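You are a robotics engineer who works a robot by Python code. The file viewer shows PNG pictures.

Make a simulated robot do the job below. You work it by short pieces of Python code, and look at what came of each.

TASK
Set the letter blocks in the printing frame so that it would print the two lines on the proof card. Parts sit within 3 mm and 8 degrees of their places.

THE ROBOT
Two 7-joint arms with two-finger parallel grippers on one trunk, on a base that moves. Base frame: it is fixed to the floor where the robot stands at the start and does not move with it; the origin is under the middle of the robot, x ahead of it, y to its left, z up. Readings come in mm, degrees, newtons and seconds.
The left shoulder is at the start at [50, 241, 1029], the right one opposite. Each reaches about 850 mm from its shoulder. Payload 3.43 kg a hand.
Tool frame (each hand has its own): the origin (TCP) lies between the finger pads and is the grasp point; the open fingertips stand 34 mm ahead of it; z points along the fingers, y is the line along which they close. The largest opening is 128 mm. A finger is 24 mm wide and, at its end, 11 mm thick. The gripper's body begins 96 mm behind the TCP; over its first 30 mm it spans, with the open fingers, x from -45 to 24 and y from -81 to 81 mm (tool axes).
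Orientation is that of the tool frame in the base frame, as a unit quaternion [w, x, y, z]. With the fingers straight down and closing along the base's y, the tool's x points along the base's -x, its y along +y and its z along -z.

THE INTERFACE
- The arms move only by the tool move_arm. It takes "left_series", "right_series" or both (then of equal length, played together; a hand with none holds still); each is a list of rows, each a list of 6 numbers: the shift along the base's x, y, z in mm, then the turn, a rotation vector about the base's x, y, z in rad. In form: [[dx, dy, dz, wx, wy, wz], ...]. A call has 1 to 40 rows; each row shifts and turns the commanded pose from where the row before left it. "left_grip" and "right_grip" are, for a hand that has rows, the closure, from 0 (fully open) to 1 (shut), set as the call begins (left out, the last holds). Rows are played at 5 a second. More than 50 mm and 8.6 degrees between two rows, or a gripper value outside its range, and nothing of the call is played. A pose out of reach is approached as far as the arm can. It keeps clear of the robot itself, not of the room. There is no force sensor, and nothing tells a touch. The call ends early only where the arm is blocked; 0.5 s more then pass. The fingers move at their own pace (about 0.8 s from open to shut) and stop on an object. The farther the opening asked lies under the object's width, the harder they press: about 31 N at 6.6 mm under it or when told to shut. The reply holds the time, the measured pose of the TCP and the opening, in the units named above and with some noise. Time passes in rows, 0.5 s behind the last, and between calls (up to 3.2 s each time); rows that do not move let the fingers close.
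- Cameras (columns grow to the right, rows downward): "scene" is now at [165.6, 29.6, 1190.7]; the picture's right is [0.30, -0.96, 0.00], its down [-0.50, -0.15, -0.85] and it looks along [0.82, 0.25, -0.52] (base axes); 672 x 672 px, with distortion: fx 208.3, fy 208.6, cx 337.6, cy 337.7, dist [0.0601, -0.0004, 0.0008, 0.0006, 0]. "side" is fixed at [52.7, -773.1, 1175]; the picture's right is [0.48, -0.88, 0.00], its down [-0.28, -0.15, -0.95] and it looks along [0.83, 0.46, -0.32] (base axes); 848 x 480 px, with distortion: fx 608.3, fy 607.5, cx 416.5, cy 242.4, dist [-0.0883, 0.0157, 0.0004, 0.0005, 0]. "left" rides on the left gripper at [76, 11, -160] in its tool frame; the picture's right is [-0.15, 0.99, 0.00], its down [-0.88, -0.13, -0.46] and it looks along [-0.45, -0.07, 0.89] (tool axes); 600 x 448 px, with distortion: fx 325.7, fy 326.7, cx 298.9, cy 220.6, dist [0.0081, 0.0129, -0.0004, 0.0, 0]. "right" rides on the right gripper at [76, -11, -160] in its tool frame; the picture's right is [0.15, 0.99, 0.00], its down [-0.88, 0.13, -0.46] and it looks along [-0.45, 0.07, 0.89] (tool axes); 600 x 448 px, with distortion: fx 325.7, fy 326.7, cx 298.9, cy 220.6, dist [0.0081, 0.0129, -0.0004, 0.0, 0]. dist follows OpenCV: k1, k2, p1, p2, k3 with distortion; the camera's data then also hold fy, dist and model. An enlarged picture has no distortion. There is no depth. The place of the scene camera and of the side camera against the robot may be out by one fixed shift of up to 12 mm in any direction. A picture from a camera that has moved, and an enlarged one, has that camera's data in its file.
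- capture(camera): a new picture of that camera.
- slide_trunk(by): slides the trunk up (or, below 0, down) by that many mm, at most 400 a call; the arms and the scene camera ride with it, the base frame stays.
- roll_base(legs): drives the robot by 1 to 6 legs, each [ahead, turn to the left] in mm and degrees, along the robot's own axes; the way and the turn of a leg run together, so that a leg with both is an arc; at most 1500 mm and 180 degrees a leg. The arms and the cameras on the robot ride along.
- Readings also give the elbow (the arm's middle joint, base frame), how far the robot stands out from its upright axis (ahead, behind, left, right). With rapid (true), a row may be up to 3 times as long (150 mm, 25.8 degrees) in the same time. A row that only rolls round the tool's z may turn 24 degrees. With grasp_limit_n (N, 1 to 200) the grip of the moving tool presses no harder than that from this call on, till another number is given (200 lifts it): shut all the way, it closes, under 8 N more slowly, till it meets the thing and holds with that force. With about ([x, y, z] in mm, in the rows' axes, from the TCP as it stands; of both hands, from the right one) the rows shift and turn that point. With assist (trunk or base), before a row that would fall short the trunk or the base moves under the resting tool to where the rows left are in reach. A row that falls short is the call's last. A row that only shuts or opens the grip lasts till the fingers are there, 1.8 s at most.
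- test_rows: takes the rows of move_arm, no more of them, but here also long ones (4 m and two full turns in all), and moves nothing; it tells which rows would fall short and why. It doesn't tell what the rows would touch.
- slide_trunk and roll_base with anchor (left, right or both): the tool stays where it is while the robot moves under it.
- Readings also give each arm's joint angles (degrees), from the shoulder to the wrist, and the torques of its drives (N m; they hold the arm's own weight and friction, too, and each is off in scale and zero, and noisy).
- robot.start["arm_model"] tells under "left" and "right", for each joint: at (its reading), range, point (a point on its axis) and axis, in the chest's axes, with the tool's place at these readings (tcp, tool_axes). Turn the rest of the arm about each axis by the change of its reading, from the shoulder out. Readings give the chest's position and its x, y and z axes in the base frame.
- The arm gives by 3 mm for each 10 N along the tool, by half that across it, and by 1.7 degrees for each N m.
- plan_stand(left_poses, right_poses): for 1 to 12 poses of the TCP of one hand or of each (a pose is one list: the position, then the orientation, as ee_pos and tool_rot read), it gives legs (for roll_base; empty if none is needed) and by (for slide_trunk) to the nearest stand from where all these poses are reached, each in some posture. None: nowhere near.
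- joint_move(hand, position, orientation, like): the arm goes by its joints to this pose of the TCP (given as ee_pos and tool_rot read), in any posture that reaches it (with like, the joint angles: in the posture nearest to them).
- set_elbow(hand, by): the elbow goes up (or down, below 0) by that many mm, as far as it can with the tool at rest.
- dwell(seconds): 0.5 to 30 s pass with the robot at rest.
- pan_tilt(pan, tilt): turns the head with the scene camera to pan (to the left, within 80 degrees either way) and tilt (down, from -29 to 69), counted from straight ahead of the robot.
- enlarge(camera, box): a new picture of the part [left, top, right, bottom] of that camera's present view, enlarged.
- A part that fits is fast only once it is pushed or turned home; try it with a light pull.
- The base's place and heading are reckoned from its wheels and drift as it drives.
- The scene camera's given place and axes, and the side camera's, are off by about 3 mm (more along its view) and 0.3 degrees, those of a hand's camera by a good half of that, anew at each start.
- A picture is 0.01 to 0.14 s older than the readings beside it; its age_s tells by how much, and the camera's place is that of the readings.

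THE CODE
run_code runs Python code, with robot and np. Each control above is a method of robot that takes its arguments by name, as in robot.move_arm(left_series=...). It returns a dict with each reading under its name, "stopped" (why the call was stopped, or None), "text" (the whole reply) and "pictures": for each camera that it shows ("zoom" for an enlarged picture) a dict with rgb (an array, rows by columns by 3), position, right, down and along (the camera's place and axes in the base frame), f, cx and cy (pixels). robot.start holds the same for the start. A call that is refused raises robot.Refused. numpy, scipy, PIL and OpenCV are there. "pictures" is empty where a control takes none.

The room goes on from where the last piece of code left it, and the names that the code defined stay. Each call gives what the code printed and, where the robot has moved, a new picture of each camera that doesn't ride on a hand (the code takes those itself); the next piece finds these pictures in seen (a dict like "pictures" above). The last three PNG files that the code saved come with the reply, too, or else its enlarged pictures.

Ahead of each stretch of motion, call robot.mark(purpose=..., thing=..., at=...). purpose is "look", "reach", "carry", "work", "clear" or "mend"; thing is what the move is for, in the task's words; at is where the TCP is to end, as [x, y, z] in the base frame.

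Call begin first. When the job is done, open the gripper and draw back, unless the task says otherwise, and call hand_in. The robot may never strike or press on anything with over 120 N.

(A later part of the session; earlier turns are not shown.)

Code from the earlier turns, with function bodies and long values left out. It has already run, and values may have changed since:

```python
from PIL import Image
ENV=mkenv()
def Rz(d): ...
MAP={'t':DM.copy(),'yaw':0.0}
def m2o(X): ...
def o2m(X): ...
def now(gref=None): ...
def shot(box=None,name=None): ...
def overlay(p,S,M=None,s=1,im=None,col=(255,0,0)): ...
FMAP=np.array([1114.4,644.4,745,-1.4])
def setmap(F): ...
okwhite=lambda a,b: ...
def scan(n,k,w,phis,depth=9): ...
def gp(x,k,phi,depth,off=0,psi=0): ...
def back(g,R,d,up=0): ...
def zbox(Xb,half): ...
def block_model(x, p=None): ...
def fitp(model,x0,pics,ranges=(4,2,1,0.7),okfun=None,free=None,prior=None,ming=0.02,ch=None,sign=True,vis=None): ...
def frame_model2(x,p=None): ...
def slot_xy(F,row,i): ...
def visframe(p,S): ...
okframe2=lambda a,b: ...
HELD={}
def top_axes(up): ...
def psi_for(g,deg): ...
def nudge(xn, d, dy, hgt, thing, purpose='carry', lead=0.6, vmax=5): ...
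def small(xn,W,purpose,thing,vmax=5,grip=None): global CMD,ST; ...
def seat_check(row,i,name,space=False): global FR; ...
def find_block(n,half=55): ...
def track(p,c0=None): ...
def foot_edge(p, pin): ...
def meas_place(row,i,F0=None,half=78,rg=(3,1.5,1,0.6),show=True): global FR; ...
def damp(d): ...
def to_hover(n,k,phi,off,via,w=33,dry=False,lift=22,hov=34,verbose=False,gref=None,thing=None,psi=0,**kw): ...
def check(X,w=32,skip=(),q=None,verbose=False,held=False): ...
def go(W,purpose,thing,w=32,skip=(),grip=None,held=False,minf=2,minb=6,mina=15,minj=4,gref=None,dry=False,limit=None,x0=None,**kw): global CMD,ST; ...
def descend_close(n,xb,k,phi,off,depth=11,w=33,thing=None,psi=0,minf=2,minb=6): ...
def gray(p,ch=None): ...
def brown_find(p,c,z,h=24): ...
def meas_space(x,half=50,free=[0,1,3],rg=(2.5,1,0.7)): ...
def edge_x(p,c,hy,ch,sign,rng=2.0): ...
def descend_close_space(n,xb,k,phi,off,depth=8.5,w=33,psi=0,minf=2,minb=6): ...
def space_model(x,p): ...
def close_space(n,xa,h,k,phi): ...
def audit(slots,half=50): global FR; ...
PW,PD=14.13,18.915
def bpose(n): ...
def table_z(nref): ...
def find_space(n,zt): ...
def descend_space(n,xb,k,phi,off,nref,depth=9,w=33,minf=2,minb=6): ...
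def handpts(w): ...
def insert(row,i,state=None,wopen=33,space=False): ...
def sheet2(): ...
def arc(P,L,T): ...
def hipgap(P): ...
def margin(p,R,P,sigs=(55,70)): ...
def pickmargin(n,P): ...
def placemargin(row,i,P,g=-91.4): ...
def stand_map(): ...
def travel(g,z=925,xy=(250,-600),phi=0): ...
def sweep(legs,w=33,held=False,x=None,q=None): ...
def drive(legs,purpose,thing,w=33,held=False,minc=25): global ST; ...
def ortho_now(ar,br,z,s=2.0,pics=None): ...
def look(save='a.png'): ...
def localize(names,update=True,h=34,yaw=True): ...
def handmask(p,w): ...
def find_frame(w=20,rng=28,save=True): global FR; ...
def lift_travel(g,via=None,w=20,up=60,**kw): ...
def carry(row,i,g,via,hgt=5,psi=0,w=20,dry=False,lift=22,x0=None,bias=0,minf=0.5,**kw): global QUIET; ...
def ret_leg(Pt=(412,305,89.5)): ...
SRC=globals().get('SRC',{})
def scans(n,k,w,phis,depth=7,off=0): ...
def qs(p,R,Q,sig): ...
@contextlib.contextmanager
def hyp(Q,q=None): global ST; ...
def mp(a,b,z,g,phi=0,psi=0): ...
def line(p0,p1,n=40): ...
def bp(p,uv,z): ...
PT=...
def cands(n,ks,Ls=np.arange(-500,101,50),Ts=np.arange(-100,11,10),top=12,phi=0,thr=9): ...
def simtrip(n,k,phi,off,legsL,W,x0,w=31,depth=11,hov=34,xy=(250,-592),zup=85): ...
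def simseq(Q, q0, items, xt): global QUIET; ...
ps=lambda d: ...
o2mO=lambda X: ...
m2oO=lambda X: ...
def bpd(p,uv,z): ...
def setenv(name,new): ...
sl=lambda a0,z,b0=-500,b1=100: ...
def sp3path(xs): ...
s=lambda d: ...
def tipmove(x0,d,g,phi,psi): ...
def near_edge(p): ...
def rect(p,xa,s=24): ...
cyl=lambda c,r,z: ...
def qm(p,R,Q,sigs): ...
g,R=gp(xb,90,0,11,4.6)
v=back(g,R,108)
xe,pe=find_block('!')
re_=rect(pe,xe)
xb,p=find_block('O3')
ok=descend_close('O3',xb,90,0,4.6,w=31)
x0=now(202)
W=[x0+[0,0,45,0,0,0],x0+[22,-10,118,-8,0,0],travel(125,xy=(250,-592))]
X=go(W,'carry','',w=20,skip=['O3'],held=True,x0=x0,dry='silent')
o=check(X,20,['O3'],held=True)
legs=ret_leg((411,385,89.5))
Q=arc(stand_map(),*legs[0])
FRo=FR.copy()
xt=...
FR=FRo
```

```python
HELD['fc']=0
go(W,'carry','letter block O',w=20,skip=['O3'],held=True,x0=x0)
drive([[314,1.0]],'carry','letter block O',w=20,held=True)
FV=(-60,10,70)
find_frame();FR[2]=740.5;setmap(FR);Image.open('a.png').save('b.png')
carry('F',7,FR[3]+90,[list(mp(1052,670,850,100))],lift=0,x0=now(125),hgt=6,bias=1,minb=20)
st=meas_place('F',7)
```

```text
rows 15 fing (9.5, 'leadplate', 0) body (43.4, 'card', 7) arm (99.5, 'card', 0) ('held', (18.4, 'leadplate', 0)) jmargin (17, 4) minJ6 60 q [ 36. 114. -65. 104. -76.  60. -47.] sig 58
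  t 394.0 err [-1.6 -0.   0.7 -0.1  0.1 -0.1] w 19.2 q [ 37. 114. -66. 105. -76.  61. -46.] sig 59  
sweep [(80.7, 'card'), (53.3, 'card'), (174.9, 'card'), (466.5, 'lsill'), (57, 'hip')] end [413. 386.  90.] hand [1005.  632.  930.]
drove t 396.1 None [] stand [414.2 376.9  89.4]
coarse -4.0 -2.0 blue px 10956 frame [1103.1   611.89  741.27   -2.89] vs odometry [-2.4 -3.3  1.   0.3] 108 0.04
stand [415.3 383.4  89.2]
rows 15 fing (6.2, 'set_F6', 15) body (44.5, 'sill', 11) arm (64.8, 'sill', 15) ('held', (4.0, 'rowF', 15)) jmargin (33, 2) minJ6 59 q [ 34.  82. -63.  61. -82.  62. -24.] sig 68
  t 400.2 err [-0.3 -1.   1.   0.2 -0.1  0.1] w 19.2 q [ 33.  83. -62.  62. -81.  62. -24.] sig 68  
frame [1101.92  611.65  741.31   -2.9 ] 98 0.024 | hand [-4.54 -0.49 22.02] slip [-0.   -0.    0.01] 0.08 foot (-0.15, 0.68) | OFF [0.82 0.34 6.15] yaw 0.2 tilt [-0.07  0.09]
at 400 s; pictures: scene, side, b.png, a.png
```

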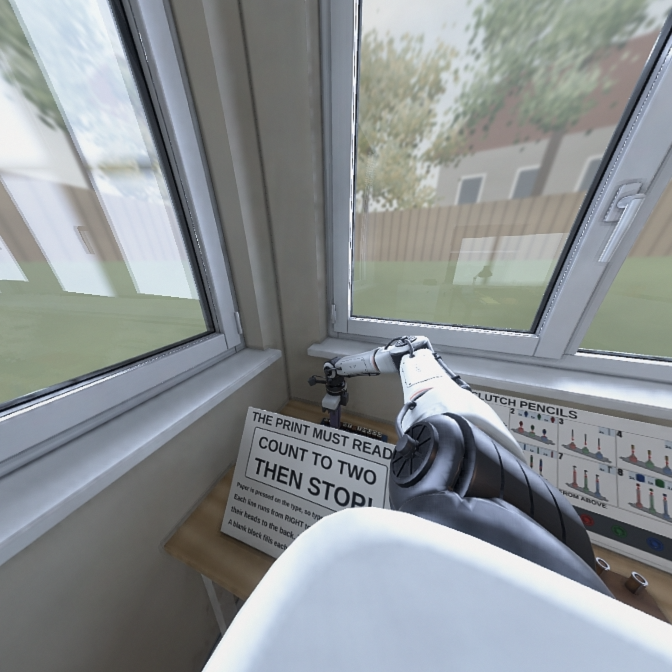

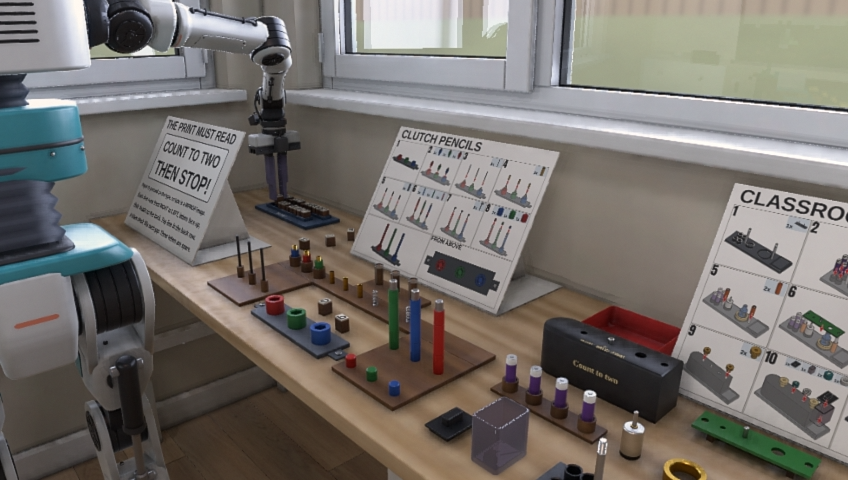

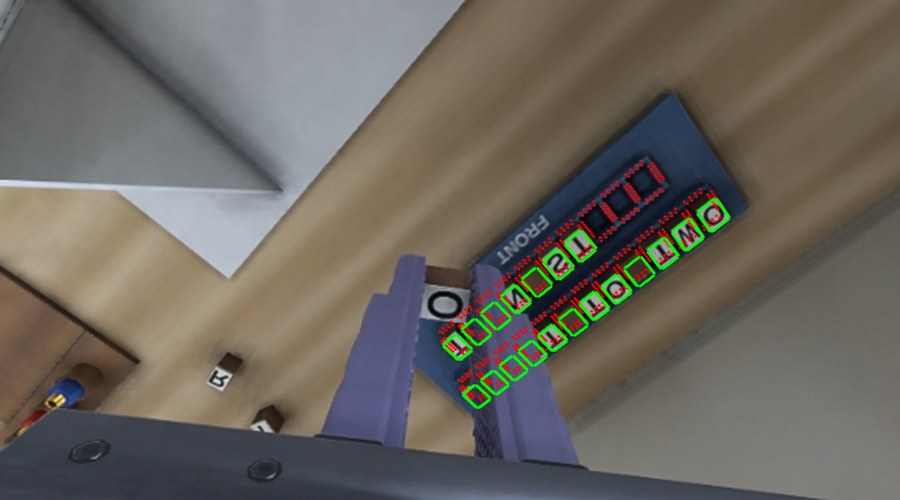

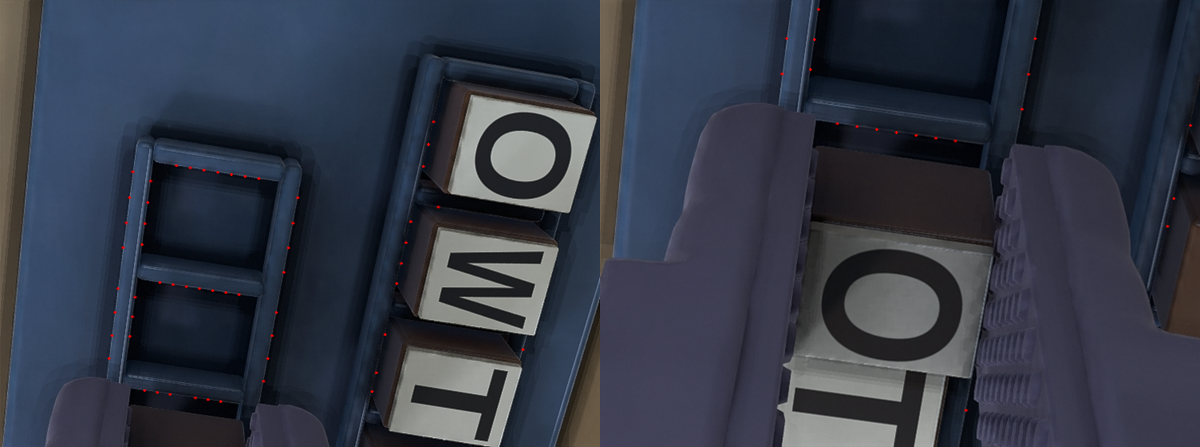

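```python
src=SRC['meas_place'].replace("    t,R=pose_of(pb)\n","""    if inf['med']>0.055:
        for dz_ in (1.3,-1.3):
            F_,i_=fitp(frame_model2,F+[0,0,dz_,0],ps,ranges=(1.5,1,0.7,0.5),okfun=okframe2,vis=visframe)
            if i_['med']<inf['med']-0.01 and i_['n']>0.85*inf['n']: F,inf=F_,i_
    t,R=pose_of(pb)
""");SRC['meas_place']=src;exec(src)
r=insert('F',7,st,wopen=31);print(r)
scan('P',90,31,[0]);scan('P',-90,31,[0]);cands('P',(90,-90),top=12)
```

```text
frame [1101.4   611.01  740.48   -2.82] 91 0.019 | hand [-4.51 -0.48 21.9 ] slip [ 0.03  0.   -0.12] 0.09 foot (-0.15, 0.95) | OFF [0.   0.23 1.48] yaw 0.18 tilt [-0.07  0.2 ]
frame [1101.67  611.34  739.89   -2.83] 79 0.026 | hand [-4.56 -0.48 22.06] slip [-0.05  0.    0.16] 0.09 foot (1.7, 0.44) | OFF [-0.05  0.12 -2.96] yaw 0.16 tilt [0.01 0.1 ]
frame [1103.21  611.36  739.94   -2.82] 78 0.022 | hand [-4.48 -0.49 21.85] slip [ 0.08 -0.01 -0.22] 0.09 foot (0.15, 0.45) | OFF [ 0.03 -0.01 -7.7 ] yaw 0.17 tilt [-0.    0.06]
opened 31.2
seated O3 offset [ 0.05 -0.2  15.79] yaw -0.01 60 0.027
True
P -3 0 [((10.7, 'holder'), (42.5, 'pen0')), ((25.3, 'cup2'), (65.8, 'pen0')), ((48.2, 'cup2'), (93.0, 'pen0'))]
P -183 0 [((13.6, 'holder'), (42.5, 'pen0')), ((28.0, 'cup2'), (65.8, 'pen0')), ((49.6, 'cup2'), (93.0, 'pen0'))]
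(250, 0, -50, [416.0, 385.0, 39.0], [13, 13])
(300, -100, -40, [381.0, 294.0, 49.0], [11, 11])
(300, -50, -50, [395.0, 342.0, 39.0], [16, 16])
(300, 0, -60, [416.0, 385.0, 29.0], [21, 21])
(350, -200, -30, [362.0, 195.0, 59.0], [10, 10])
(350, -150, -40, [363.0, 248.0, 49.0], [14, 14])
(350, -100, -50, [373.0, 298.0, 39.0], [18, 18])
(350, -50, -60, [391.0, 344.0, 29.0], [21, 21])
(350, 0, -70, [416.0, 385.0, 19.0], [24, 24])
(400, -250, -30, [348.0, 148.0, 59.0], [10, 10])
(400, -200, -40, [346.0, 202.0, 49.0], [14, 14])
(400, -150, -50, [352.0, 255.0, 39.0], [18, 18])
at 403 s; pictures: scene, side, a.png
```

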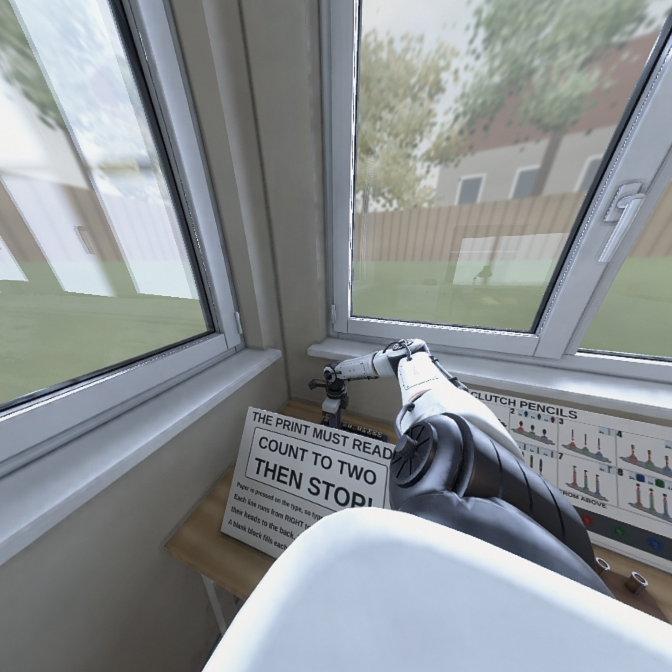

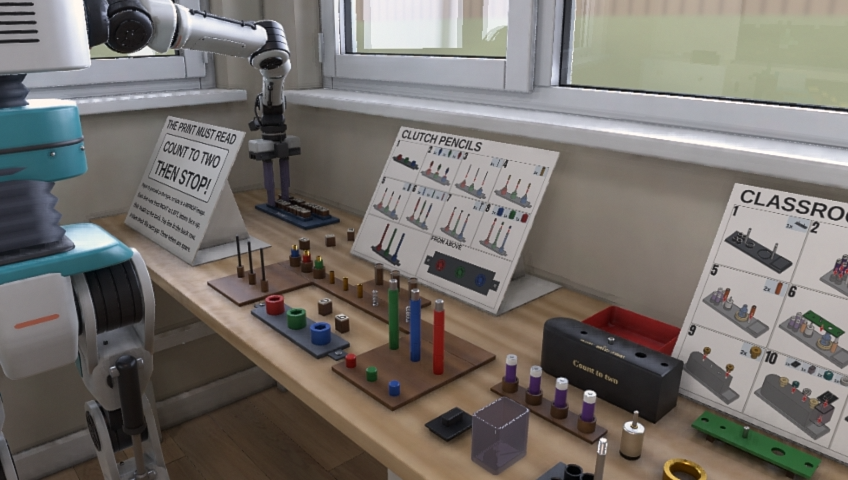

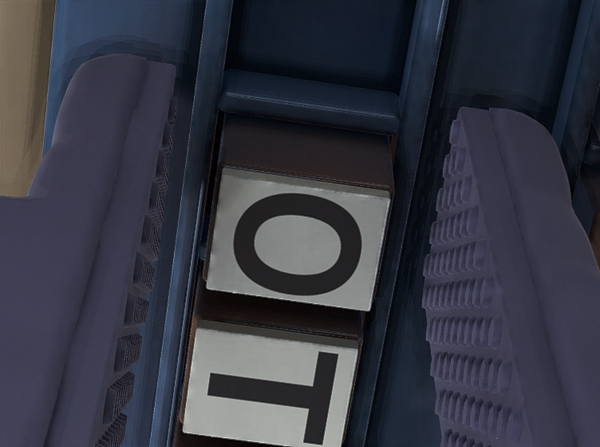

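```python
HELD.clear();x0=now(87)
W=[x0+[0,0,24,0,0,0],list(mp(1060,675,845,82)),travel(65,xy=(250,-592))]
simtrip('P',90,0,4.6,[[[0,-60]],[[-50,-58]],[[-30,-64]]],W,x0,w=31,zup=100)
```

```text
rows 8 fing (3.9, 'rowB', 0) body (46.0, 'sill', 3) arm (64.0, 'sill', 0)  jmargin (32, 2) minJ6 59 q [ 33. 115. -63. 104. -74.  59.  13.] sig 56
--- [[0, -60]]
sweep [(39.9, 'pcard'), (55.6, 'card'), (158.1, 'sill'), (56.3, 'lsill'), (37, 'hip')] end [416. 385.  29.] hand [922. -10. 930.]
rows 9 fing (14.6, 'holder', 9) body (41.1, 'pen0', 9) arm (270.8, 'sill', 0)  jmargin (22, 4) minJ6 29 q [  24.  106.  -87.  115. -106.   29.   51.] sig 34
--- [[-50, -58]]
sweep [(42.6, 'pcard'), (55.6, 'card'), (160.2, 'sill'), (105.8, 'lsill'), (40, 'hip')] end [392. 344.  31.] hand [912. -34. 930.]
rows 9 fing (14.6, 'holder', 9) body (41.1, 'pen0', 9) arm (279.4, 'sill', 0)  jmargin (21, 4) minJ6 33 q [  23.  103.  -81.  116. -109.   33.   58.] sig 40
--- [[-30, -64]]
sweep [(41.5, 'pcard'), (55.6, 'card'), (159.2, 'sill'), (66.1, 'lsill'), (39, 'hip')] end [400. 361.  25.] hand [878. -68. 930.]
rows 9 fing (14.6, 'holder', 9) body (41.1, 'pen0', 9) arm (310.1, 'sill', 0)  jmargin (23, 4) minJ6 40 q [  22.   99.  -74.  114. -107.   40.   53.] sig 48
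at 403 s; pictures: none, as the robot has not moved
```

```python
go(W,'reach','letter block P',x0=x0,minf=0.5,w=31)
drive([[-60,-57]],'reach','letter block P')
p=look();F=localize(['P','G'],update=False)
```

```text
rows 8 fing (3.9, 'rowB', 0) body (46.0, 'sill', 3) arm (64.0, 'sill', 0)  jmargin (32, 2) minJ6 59 q [ 33. 115. -63. 104. -74.  59.  13.] sig 56
  t 405.2 err [-0.2  0.9 -2.  -0.  -0.2  0.1] w 31.2 q [ 35. 114. -65. 104. -75.  59.  14.] sig 57  
sweep [(41.4, 'pcard'), (54.3, 'card'), (160.7, 'sill'), (119.9, 'lsill'), (41, 'hip')] end [387. 335.  32.] hand [915. -33. 928.]
drove t 408.1 None [] stand [387.4 334.3  33.6]
[895. -47. 925.] [9.5 0.1 0.1]
P not seen
map [-22.9   0.1  -4.9] -1.44 stand [383.2 329.3  33.6] resid {'G': [0.0, 0.0]}
at 408 s; pictures: scene, side, a.png
```

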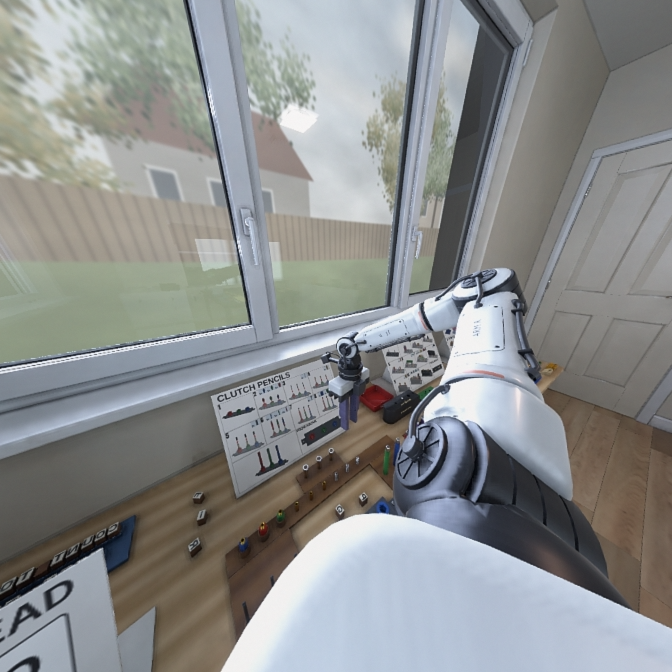

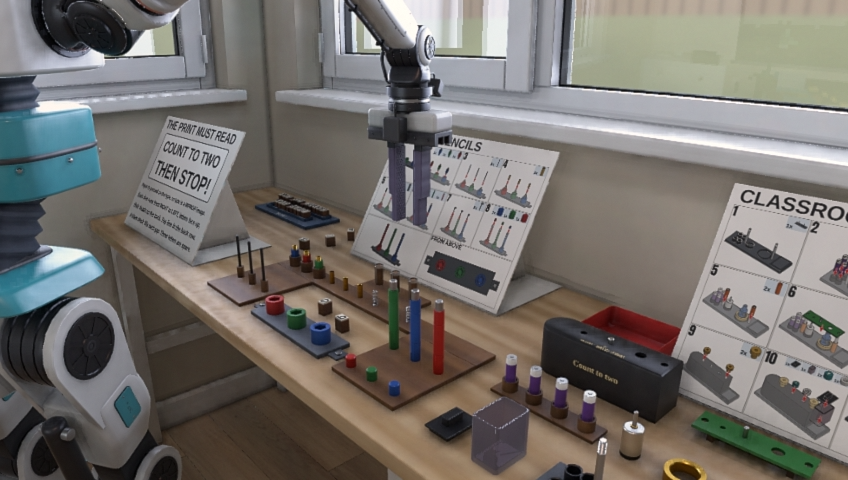

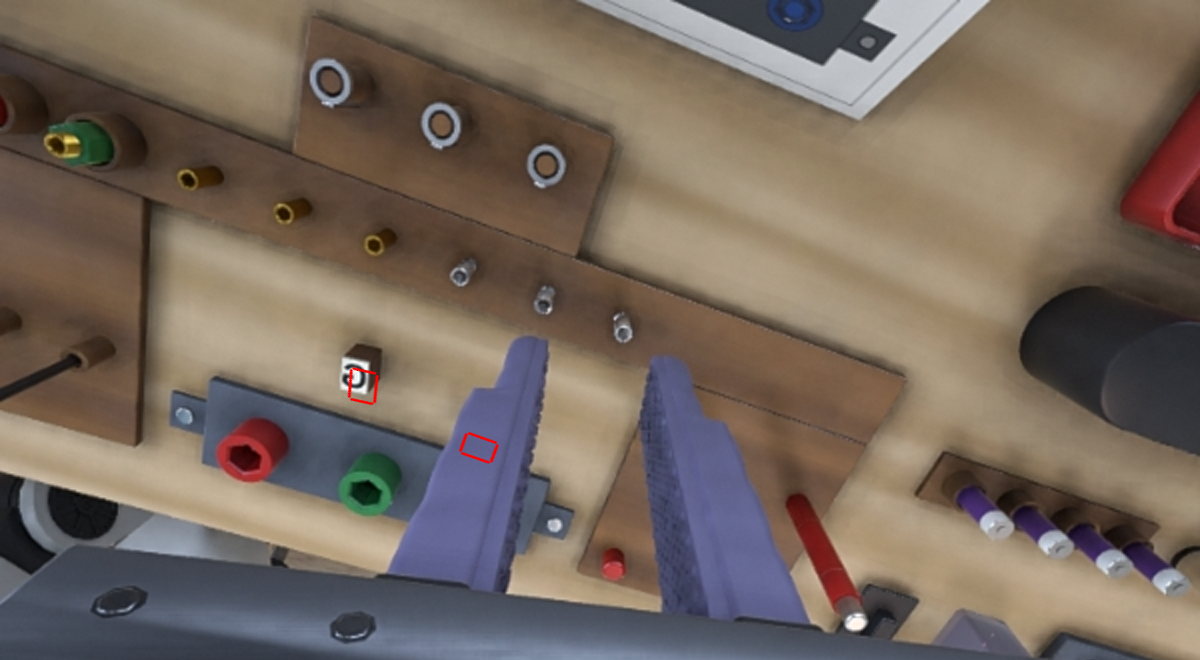

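```python
xb=bpose('P');g,R=gp(xb,90,0,11,4.6);xt=now(9)
v=back(g,R,100);v[:2]+=0.15*(xt[:2]-g[:2]);v[3]+=0.15*(xt[3]-g[3])
go([v,back(g,R,36)],'reach','letter block P',w=31,x0=xt,minf=15,minb=25)
xb,p=find_block('P');Image.fromarray(np.hstack([rect(p,xb)[:447],p['rgb'][:447],shot()['rgb'][:447]])).save('a.png')
```

```text
rows 8 fing (25.0, 'P', 8) body (68.9, 'pen0', 8) arm (272.4, 'sill', 0)  jmargin (20, 4) minJ6 35 q [  26.  109.  -82.  121. -105.   35.   57.] sig 40
  t 410.0 err [ 0.  -1.1  1.1  0.2  0.2  0.1] w 31.2 q [  25.  110.  -81.  121. -104.   34.   56.] sig 40  
found P [782.97  -6.55 746.58 -93.82] vs map [ 1.1 -0.5  1.   0.3] 60 0.009
at 410 s; pictures: scene, side, a.png
```

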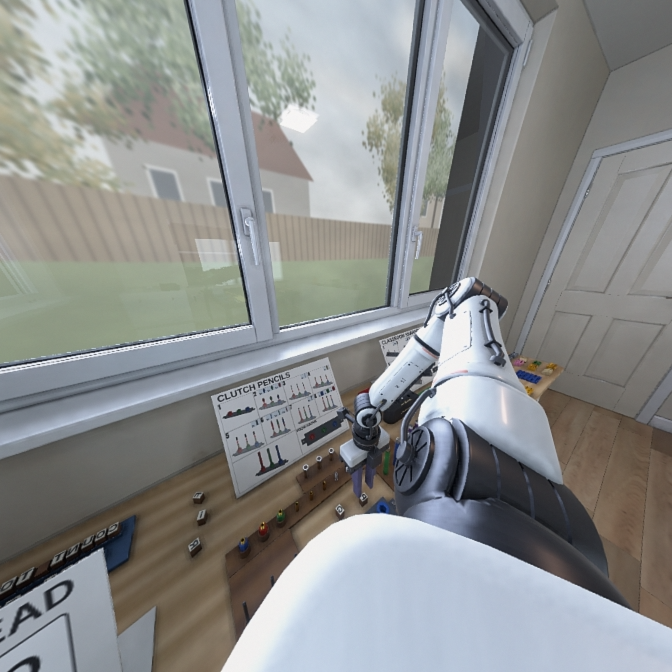

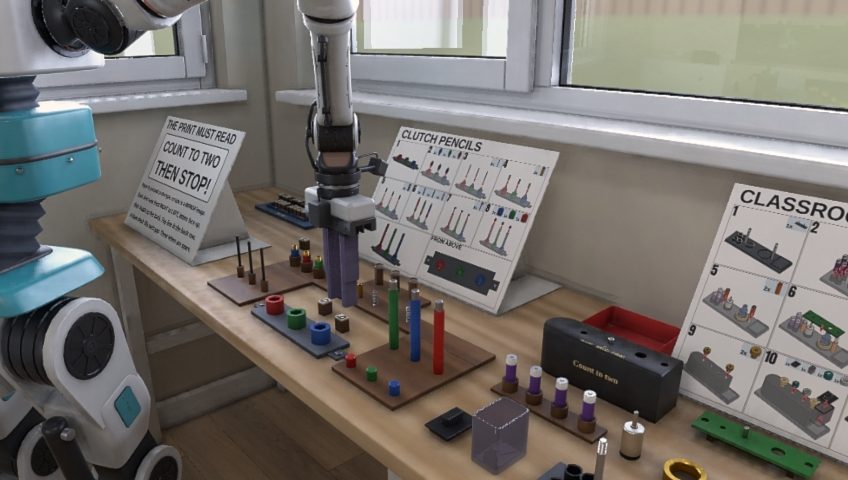

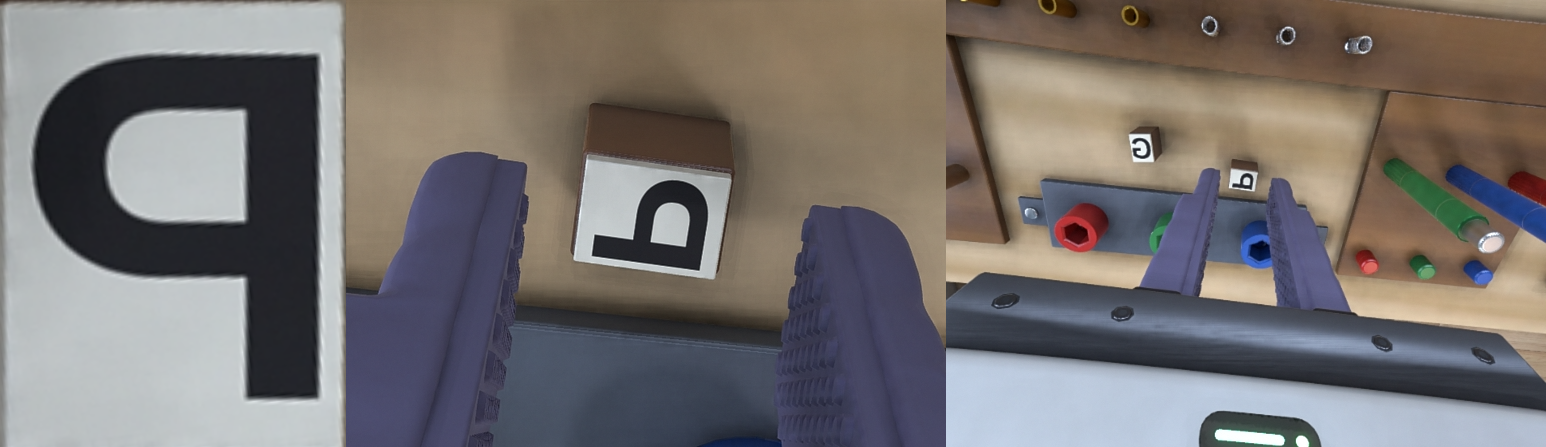

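```python
ok=descend_close('P',xb,90,0,4.6,w=31);print(ok);assert ok
x0=now(-4)
W=[x0+[0,0,45,0,0,0],x0+[25,-2,120,14,0,0],travel(55,xy=(250,-592))]
X=go(W,'carry','',w=20,skip=['P'],held=True,x0=x0,dry='silent');o=check(X,20,['P'],held=True);oP=o
FRh=np.r_[m2o(FMAP[:3]),FMAP[3]+MAP['yaw']]
for Pt in [(412,385,89.5),(412,345,89.5),(412,385,80),(405,400,72)]:
    legs=ret_leg(Pt);Q=arc(stand_map(),*legs[0])
    with hyp(Q,o[-1]): xt=travel(55+legs[0][1],xy=(250,-592))
    simseq(Q,o[-1],[('F',8,90,0),('!',90,0),('F',9,90,0)],xt)
simseq(Q,o[-1],[('F',8,90,0),('!',-90,0),('F',9,-90,0)],xt)
```

```text
rows 4 fing (16.0, 'holder', 4) body (41.3, 'pen0', 4) arm (308.6, 'pcard', 4)  jmargin (23, 4) minJ6 33 q [  24.  103.  -84.  116. -109.   33.   60.] sig 39
  t 411.3 err [ 0.5  2.6 -0.5 -0.  -0.1 -0.2] w 31.2 q [  24.  103.  -83.  116. -110.   33.   61.] sig 39  
block [783.12  -4.78 746.23 -93.63  14.13  18.92   2.  ] 60 0.013 in tool [-4.92  0.76 22.84]
closed, width 19.1
held at [-4.18 -0.37 22.67] 0.16 foot (0.25, 0.09) (-0.45, 0.1)
True
rows 13 fing (16.6, 'holder', 0) body (43.7, 'pen0', 0) arm (272.5, 'sill', 13) ('held', (21.3, 'holder', 0)) jmargin (19, 4) minJ6 33 q [ 34. 114. -64. 104. -75.  59. -32.] sig 57
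leg 64.0 55.9 ends [413. 384.  90.]
    (('F', 8), (36.6, 'sill'), (65.5, 'sill'), (33, 2), np.float64(0.0), [31, 77, -56, 55, -85, 64, -26])
    (('!', 90), (32.7, 'sill'), (65.5, 'sill'), (1, 7), np.float64(0.2), [84, 134, -132, 96, -90, 43, -171])
    (('F', 9), (27.6, 'sill'), (66.0, 'sill'), (1, 7), np.float64(0.2), [74, 74, -117, 50, -64, 56, -30])
leg 42.0 55.9 ends [403. 365.  90.]
    (('F', 8), (35.7, 'sill'), (67.5, 'sill'), (33, 2), np.float64(0.0), [35, 72, -52, 47, -90, 68, -30])
    (('!', 90), (32.7, 'sill'), (67.5, 'sill'), (1, 7), np.float64(0.2), [85, 131, -131, 94, -90, 45, -171])
    (('F', 9), (27.6, 'sill'), (68.2, 'sill'), (1, 7), np.float64(0.2), [72, 68, -117, 40, -58, 58, -35])
leg 60.0 46.4 ends [415. 378.  80.]
    (('F', 8), (32.7, 'sill'), (46.2, 'card'), (33, 2), np.float64(0.0), [43, 58, -46, 46, -108, 76, -28])
    (('!', 90), (32.7, 'sill'), (46.2, 'card'), (1, 7), np.float64(0.2), [75, 117, -126, 99, -90, 40, -171])
    (('F', 9), (27.6, 'sill'), (67.1, 'sill'), (1, 7), np.float64(0.2), [69, 57, -102, 39, -73, 63, -30])
leg 52.0 38.4 ends [414. 370.  72.]
    (('F', 8), (29.5, 'sill'), (36.1, 'card'), (23, 4), np.float64(0.0), [58, 39, -47, 25, -120, 77, -37])
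    (('!', 90), (32.7, 'sill'), (35.5, 'card'), (1, 7), np.float64(0.1), [56, 103, -107, 98, -89, 39, -171])
    (('F', 9), (27.6, 'sill'), (58.1, 'card'), (1, 7), np.float64(5.4), [68, 35, -90, 14, -82, 70, -40])
    (('F', 8), (29.5, 'sill'), (36.1, 'card'), (23, 4), np.float64(0.0), [58, 39, -47, 25, -120, 77, -37])
    (('!', -90), (34.8, 'sill'), (35.7, 'card'), (23, 4), np.float64(0.0), [0, 103, -62, 97, -76, 28, -7])
    (('F', 9), (6.9, 'sill'), (28.2, 'card'), (5, 4), np.float64(5.1), [62, 32, -31, 14, -137, 76, 138])
at 412 s; pictures: scene, side, a.png
```

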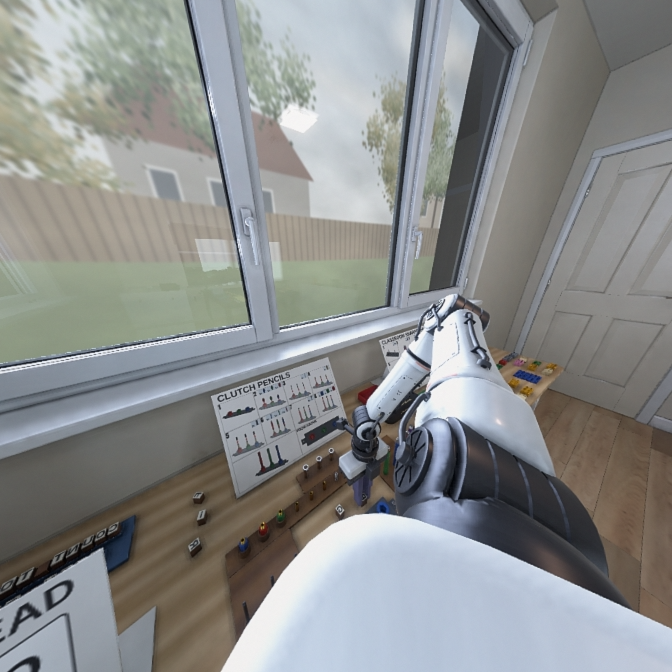

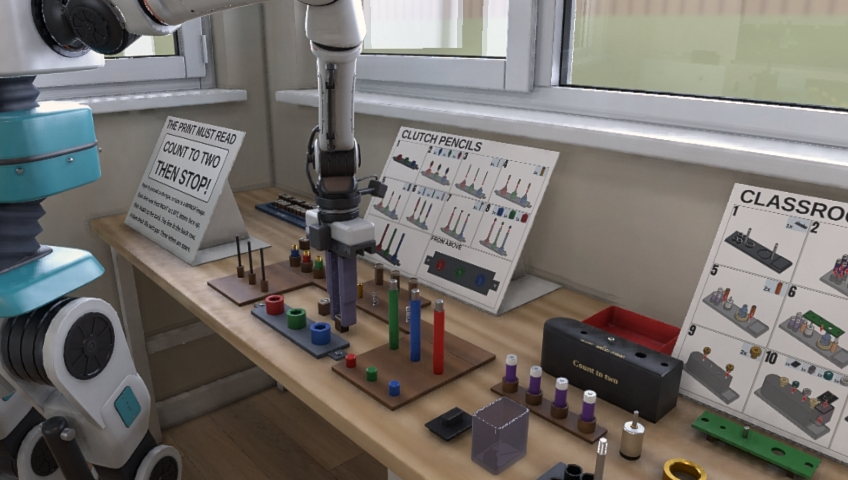

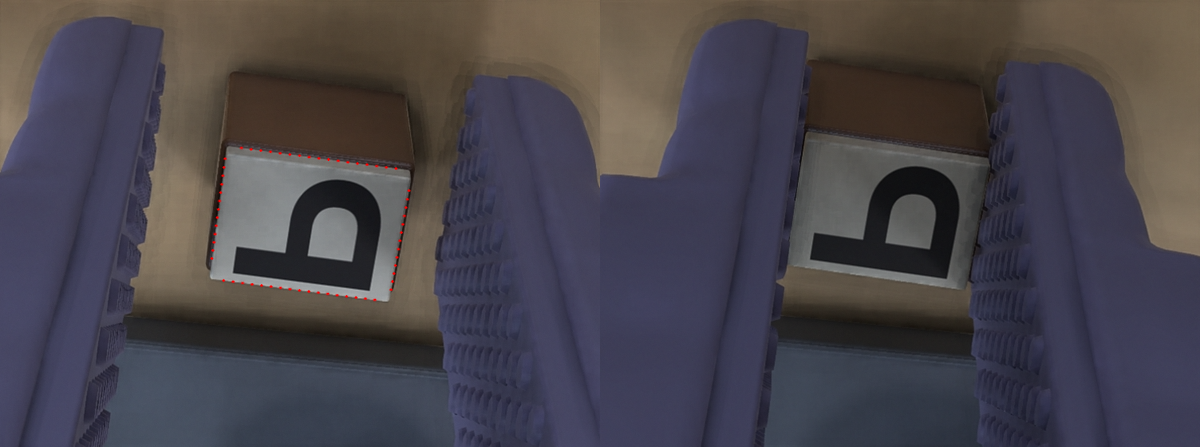

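```python
HELD['fc']=0
go(W,'carry','letter block P',w=20,skip=['P'],held=True,x0=x0)
legs=ret_leg((413,392,90))
drive(legs,'carry','letter block P',w=20,held=True)
FV=(-50,20,80)
find_frame();FR[2]=740.5;setmap(FR);Image.open('a.png').save('b.png')
carry('F',8,FR[3]+90,[list(mp(1052,690,850,96))],lift=0,x0=now(110),hgt=6,bias=1,minb=20)
st=meas_place('F',8)
```

```text
rows 13 fing (16.6, 'holder', 0) body (43.7, 'pen0', 0) arm (272.5, 'sill', 13) ('held', (21.3, 'holder', 0)) jmargin (19, 4) minJ6 33 q [ 34. 114. -64. 104. -75.  59. -32.] sig 57
  t 414.7 err [-0.2 -0.8 -0.9 -0.1 -0.2  0.3] w 19.0 q [ 35. 114. -65. 104. -75.  59. -33.] sig 57  
leg 68.0 56.4 ends [415. 388.  90.]
sweep [(48.6, 'pcard'), (53.0, 'card'), (159.5, 'sill'), (131.0, 'lsill'), (42, 'hip')] end [415. 388.  90.] hand [1008.  637.  929.]
drove t 417.7 None [] stand [415.1 386.2  89.7]
coarse -4.0 -4.0 blue px 10794 frame [1103.44  610.7   741.63   -2.67] vs odometry [-3.9 -5.6  1.5  0.2] 84 0.048
stand [418.2 394.   89.5]
rows 13 fing (4.9, 'set_F7', 13) body (44.0, 'sill', 9) arm (64.7, 'sill', 13) ('held', (4.7, 'rowF', 13)) jmargin (33, 2) minJ6 59 q [ 34.  81. -62.  60. -83.  63. -24.] sig 69
  t 420.5 err [-0.1  2.2 -0.9  0.2  0.1  0.1] w 19.0 q [ 34.  81. -61.  60. -83.  63. -24.] sig 70  
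frame [1102.03  612.89  740.25   -2.77] 79 0.04 | hand [-4.18 -0.39 22.58] slip [-0.01 -0.02 -0.1 ] 0.14 foot (-0.4, 0.78) | OFF [1.01 0.7  5.45] yaw 0.33 tilt [0.14 0.1 ]
at 421 s; pictures: scene, side, b.png, a.png
```

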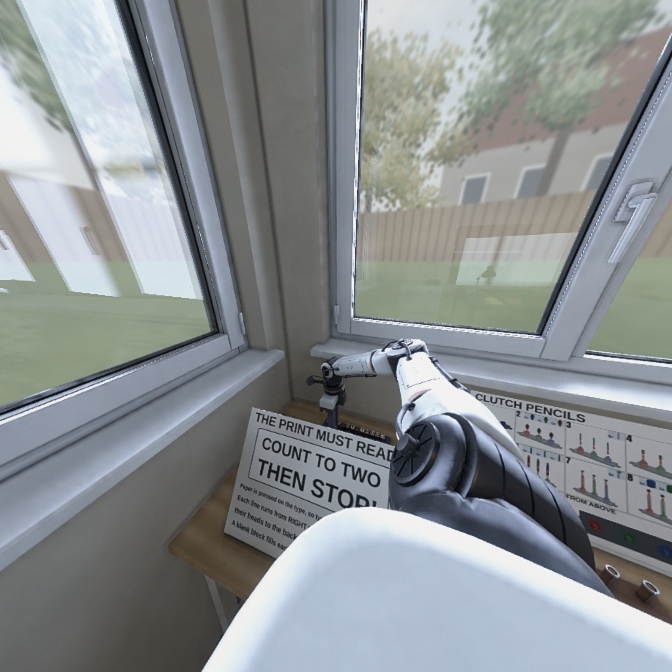

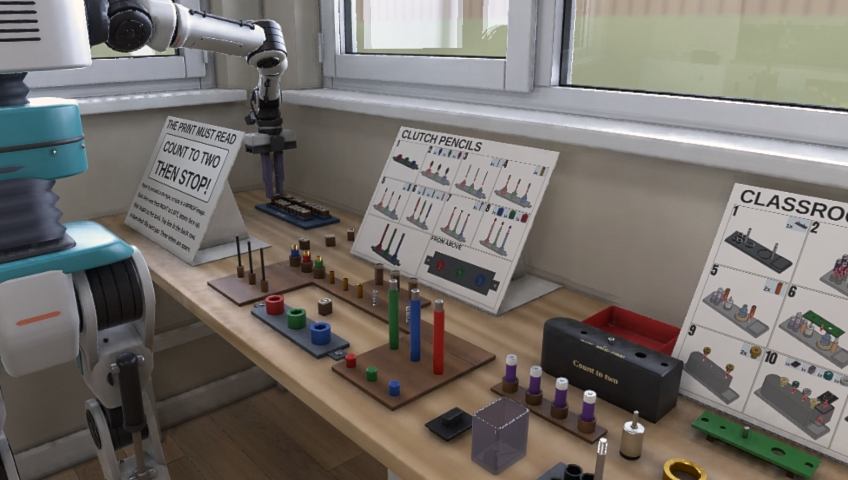

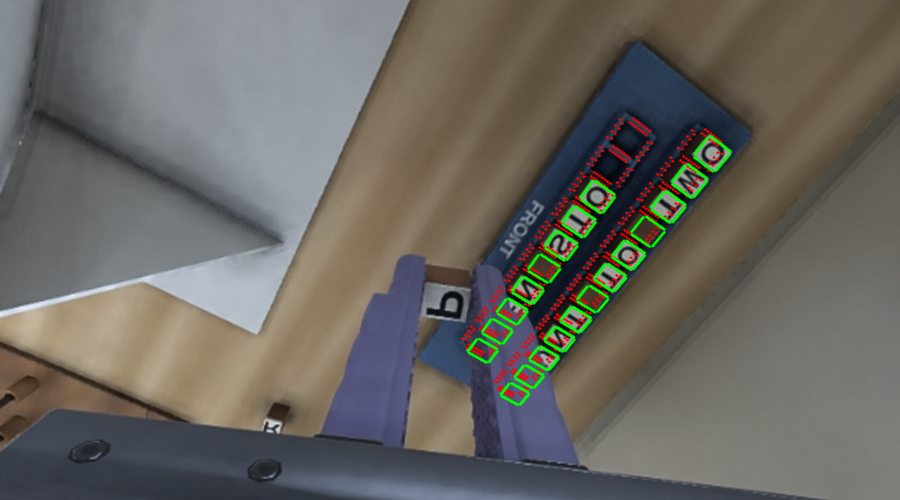

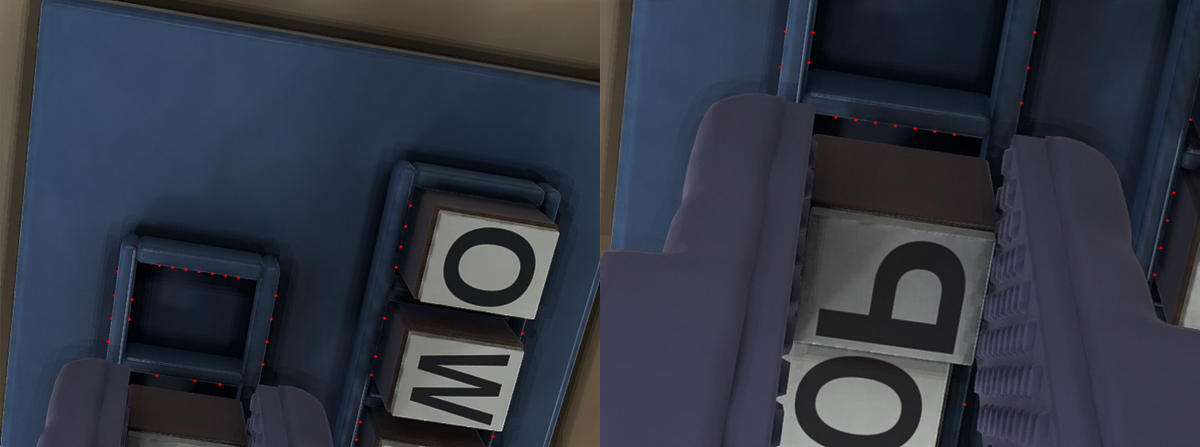

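```python
r=insert('F',8,st,wopen=31);print(r);assert r
OFFS={}
for row,i in [('F',8),('F',7),('F',6),('F',5),('B',11),('B',10)]:
    s=slot_xy(FR,row,i);pb=shot(zbox(s+[0,0,16],50))
    xa,ia=fitp(block_model,[*(s+[0,0,15.9]),FR[3],PW,PD,PT],[pb],ranges=(2,1,0.7),okfun=okwhite,free=[0,1,3])
    xz,iz=fitp(block_model,xa,[pb],ranges=(1,0.7),okfun=okwhite,free=[0,1,2,3])
    OFFS[(row,i)]=np.r_[Rz(FR[3]).T@(xa[:3]-s),xa[3]-FR[3]];print(row,i,OFFS[(row,i)].round(2),ia['n'],ia['med'],'free z',(Rz(FR[3]).T@(xz[:3]-s)).round(2))
```

```text
frame [1101.86  613.51  741.07   -2.82] 68 0.025 | hand [-4.12 -0.38 22.46] slip [ 0.06  0.01 -0.12] 0.14 foot (-0.4, 1.0) | OFF [0.01 0.35 1.47] yaw 0.35 tilt [0.01 0.07]
frame [1101.32  615.05  740.4    -2.75] 86 0.036 | hand [-4.18 -0.39 22.65] slip [-0.06 -0.    0.2 ] 0.14 foot (-0.5, 0.55) | OFF [-0.48 -1.83 -2.1 ] yaw 0.32 tilt [0.12 0.09]
frame [1101.4   615.3   740.09   -2.76] 79 0.04 | hand [-4.19 -0.39 22.67] slip [-0.01  0.    0.02] 0.14 foot (-0.9, 0.42) | OFF [-0.22 -1.58 -8.64] yaw 0.32 tilt [0.1  0.07]
opened 31.1
seated P offset [-0.68 -1.55 15.69] yaw 0.04 60 0.028
True
F 8 [-0.69 -1.43 15.9   0.02] 60 0.02 free z [-0.67 -1.55 15.62]
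F 7 [ 0.06 -2.11 15.9   0.09] 60 0.027 free z [ 0.01 -1.82 16.43]
F 6 [-0.37 -1.71 15.9   0.21] 60 0.031 free z [-0.44 -1.24 16.62]
F 5 [-0.55 -1.6  15.9   0.45] 60 0.055 free z [-0.63 -0.85 16.89]
B 11 [ 0.39 -1.39 15.9  -0.31] 60 0.007 free z [ 0.39 -1.39 15.9 ]
B 10 [ 0.3  -1.49 15.9   0.1 ] 60 0.006 free z [ 0.33 -1.53 15.78]
at 424 s; pictures: scene, side, a.png
```

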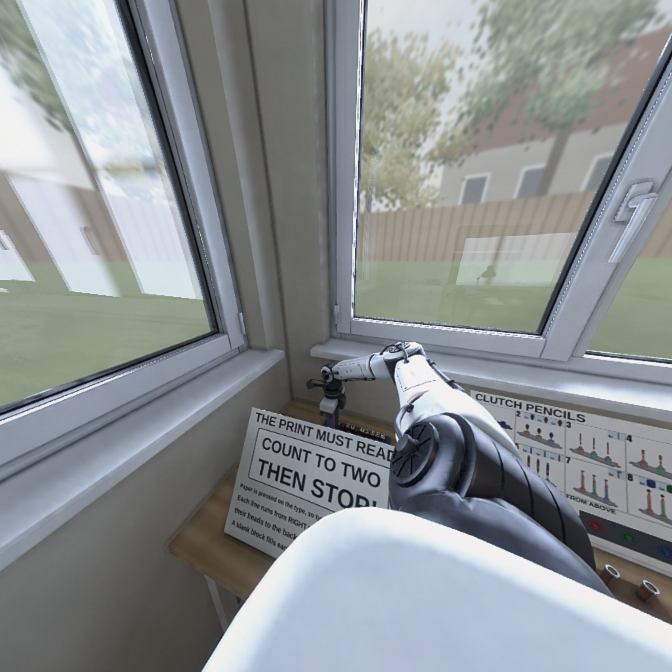

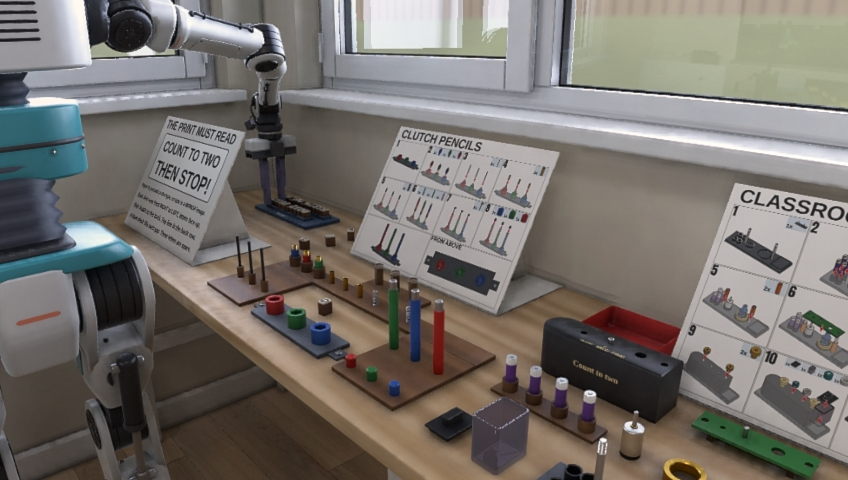

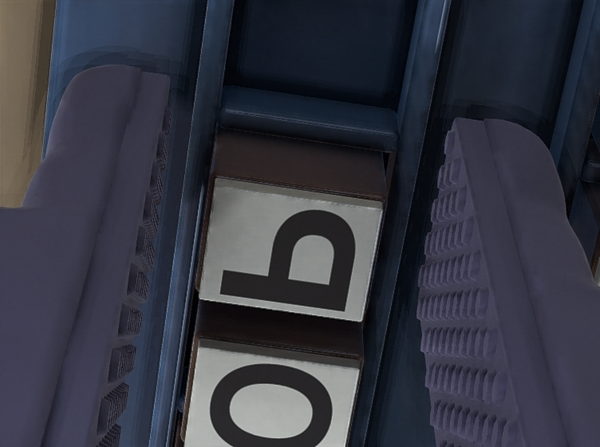

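```python
s=slot_xy(FR,'F',8);ps=[shot(zbox(s+[10,35,0],70)),shot(zbox(s+[0,12,0],50)),shot(zbox(s+[20,-15,0],70))]
F,inf=fitp(frame_model2,FR-[0,1.85,0,0],ps,ranges=(1,0.7,0.5),okfun=okframe2,vis=visframe);print(F.round(2),FR.round(2),inf['n'],inf['med'])
Image.fromarray(np.hstack([overlay(p_,frame_model2(F,p_)[m[2]],None,1)[:447] for p_,m in zip(ps[:2],inf['M'])])).save('a.png')
for k_ in OFFS:
    w_=slot_xy(FR,*k_)+Rz(FR[3])@OFFS[k_][:3];OFFS[k_]=np.r_[Rz(F[3]).T@(w_-slot_xy(F,*k_)),OFFS[k_][3]+FR[3]-F[3]];print(k_,OFFS[k_].round(2))
FR=F;setmap(FR)
for i,e in enumerate(ENV):
    if e[0]=='set_F8': m=o2m(slot_xy(FR,'F',8));ENV[i]=(e[0],'b',np.array([m[0],m[1],e[2][2]]),e[3],e[4])
HELD.clear()
X=to_hover('!',-90,0,-1.4,[list(mp(1060,590,835,82)),list(mp(1040,430,835,73))],w=31,lift=24,dry=True)
```

```text
[1101.32  613.36  740.37   -2.76] [1101.36  615.26  740.17   -2.81] 88 0.02
('F', 8) [-0.69  0.49 15.7  -0.02]
('F', 7) [ 0.04 -0.19 15.7   0.04]
('F', 6) [-0.4   0.21 15.7   0.16]
('F', 5) [-0.6   0.31 15.7   0.4 ]
('B', 11) [ 0.42  0.49 15.7  -0.35]
('B', 10) [ 0.31  0.4  15.7   0.06]
rows 14 fing (3.8, 'rowB', 0) body (37.0, 'pcard', 14) arm (64.3, 'sill', 0)  jmargin (20, 3) minJ6 16 q [  47.  116. -127.   97.  -48.   16.  -40.] sig 13
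at 424 s; pictures: a.png
```

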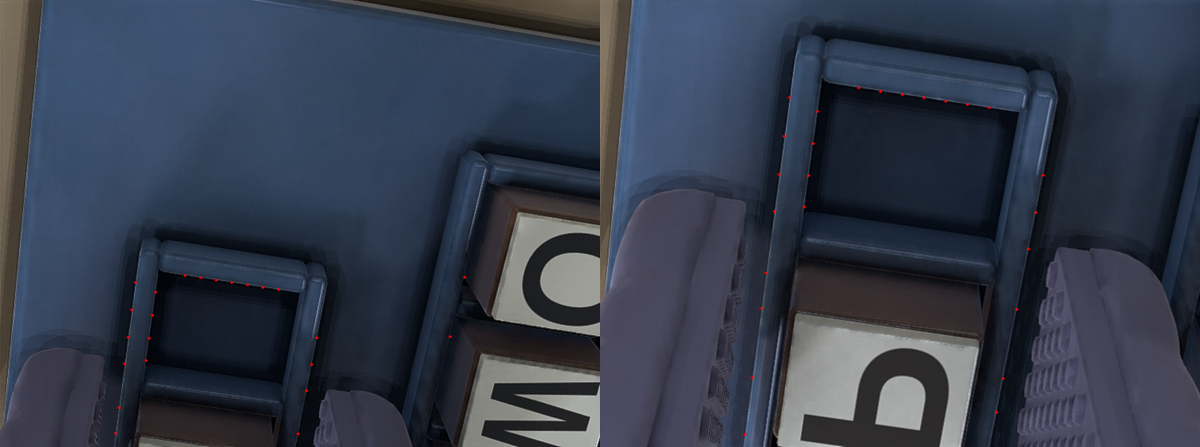

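```python
X=to_hover('!',-90,0,-1.4,[list(mp(1060,590,835,82)),list(mp(1040,430,835,73))],w=31,lift=24,minf=0.5,minb=20,thing='exclamation mark block')
xb,p=find_block('!');Image.fromarray(np.hstack([p['rgb'][:447],shot()['rgb'][:447]])).save('a.png')
```

```text
rows 13 fing (3.8, 'rowB', 0) body (43.7, 'sill', 3) arm (64.3, 'sill', 0)  jmargin (24, 2) minJ6 19 q [  42.  122. -121.  101.  -49.   19.  -39.] sig 16
  t 426.7 err [ 0.2 -0.2  0.9  0.1 -0.1 -0.2] w 31.1 q [  42.  123. -121.  102.  -50.   19.  -38.] sig 16  
found ! [1019.14  344.22  746.4   158.02] vs map [ 2.3 -2.1  0.5 -0.4] 60 0.01
at 427 s; pictures: scene, side, a.png
```

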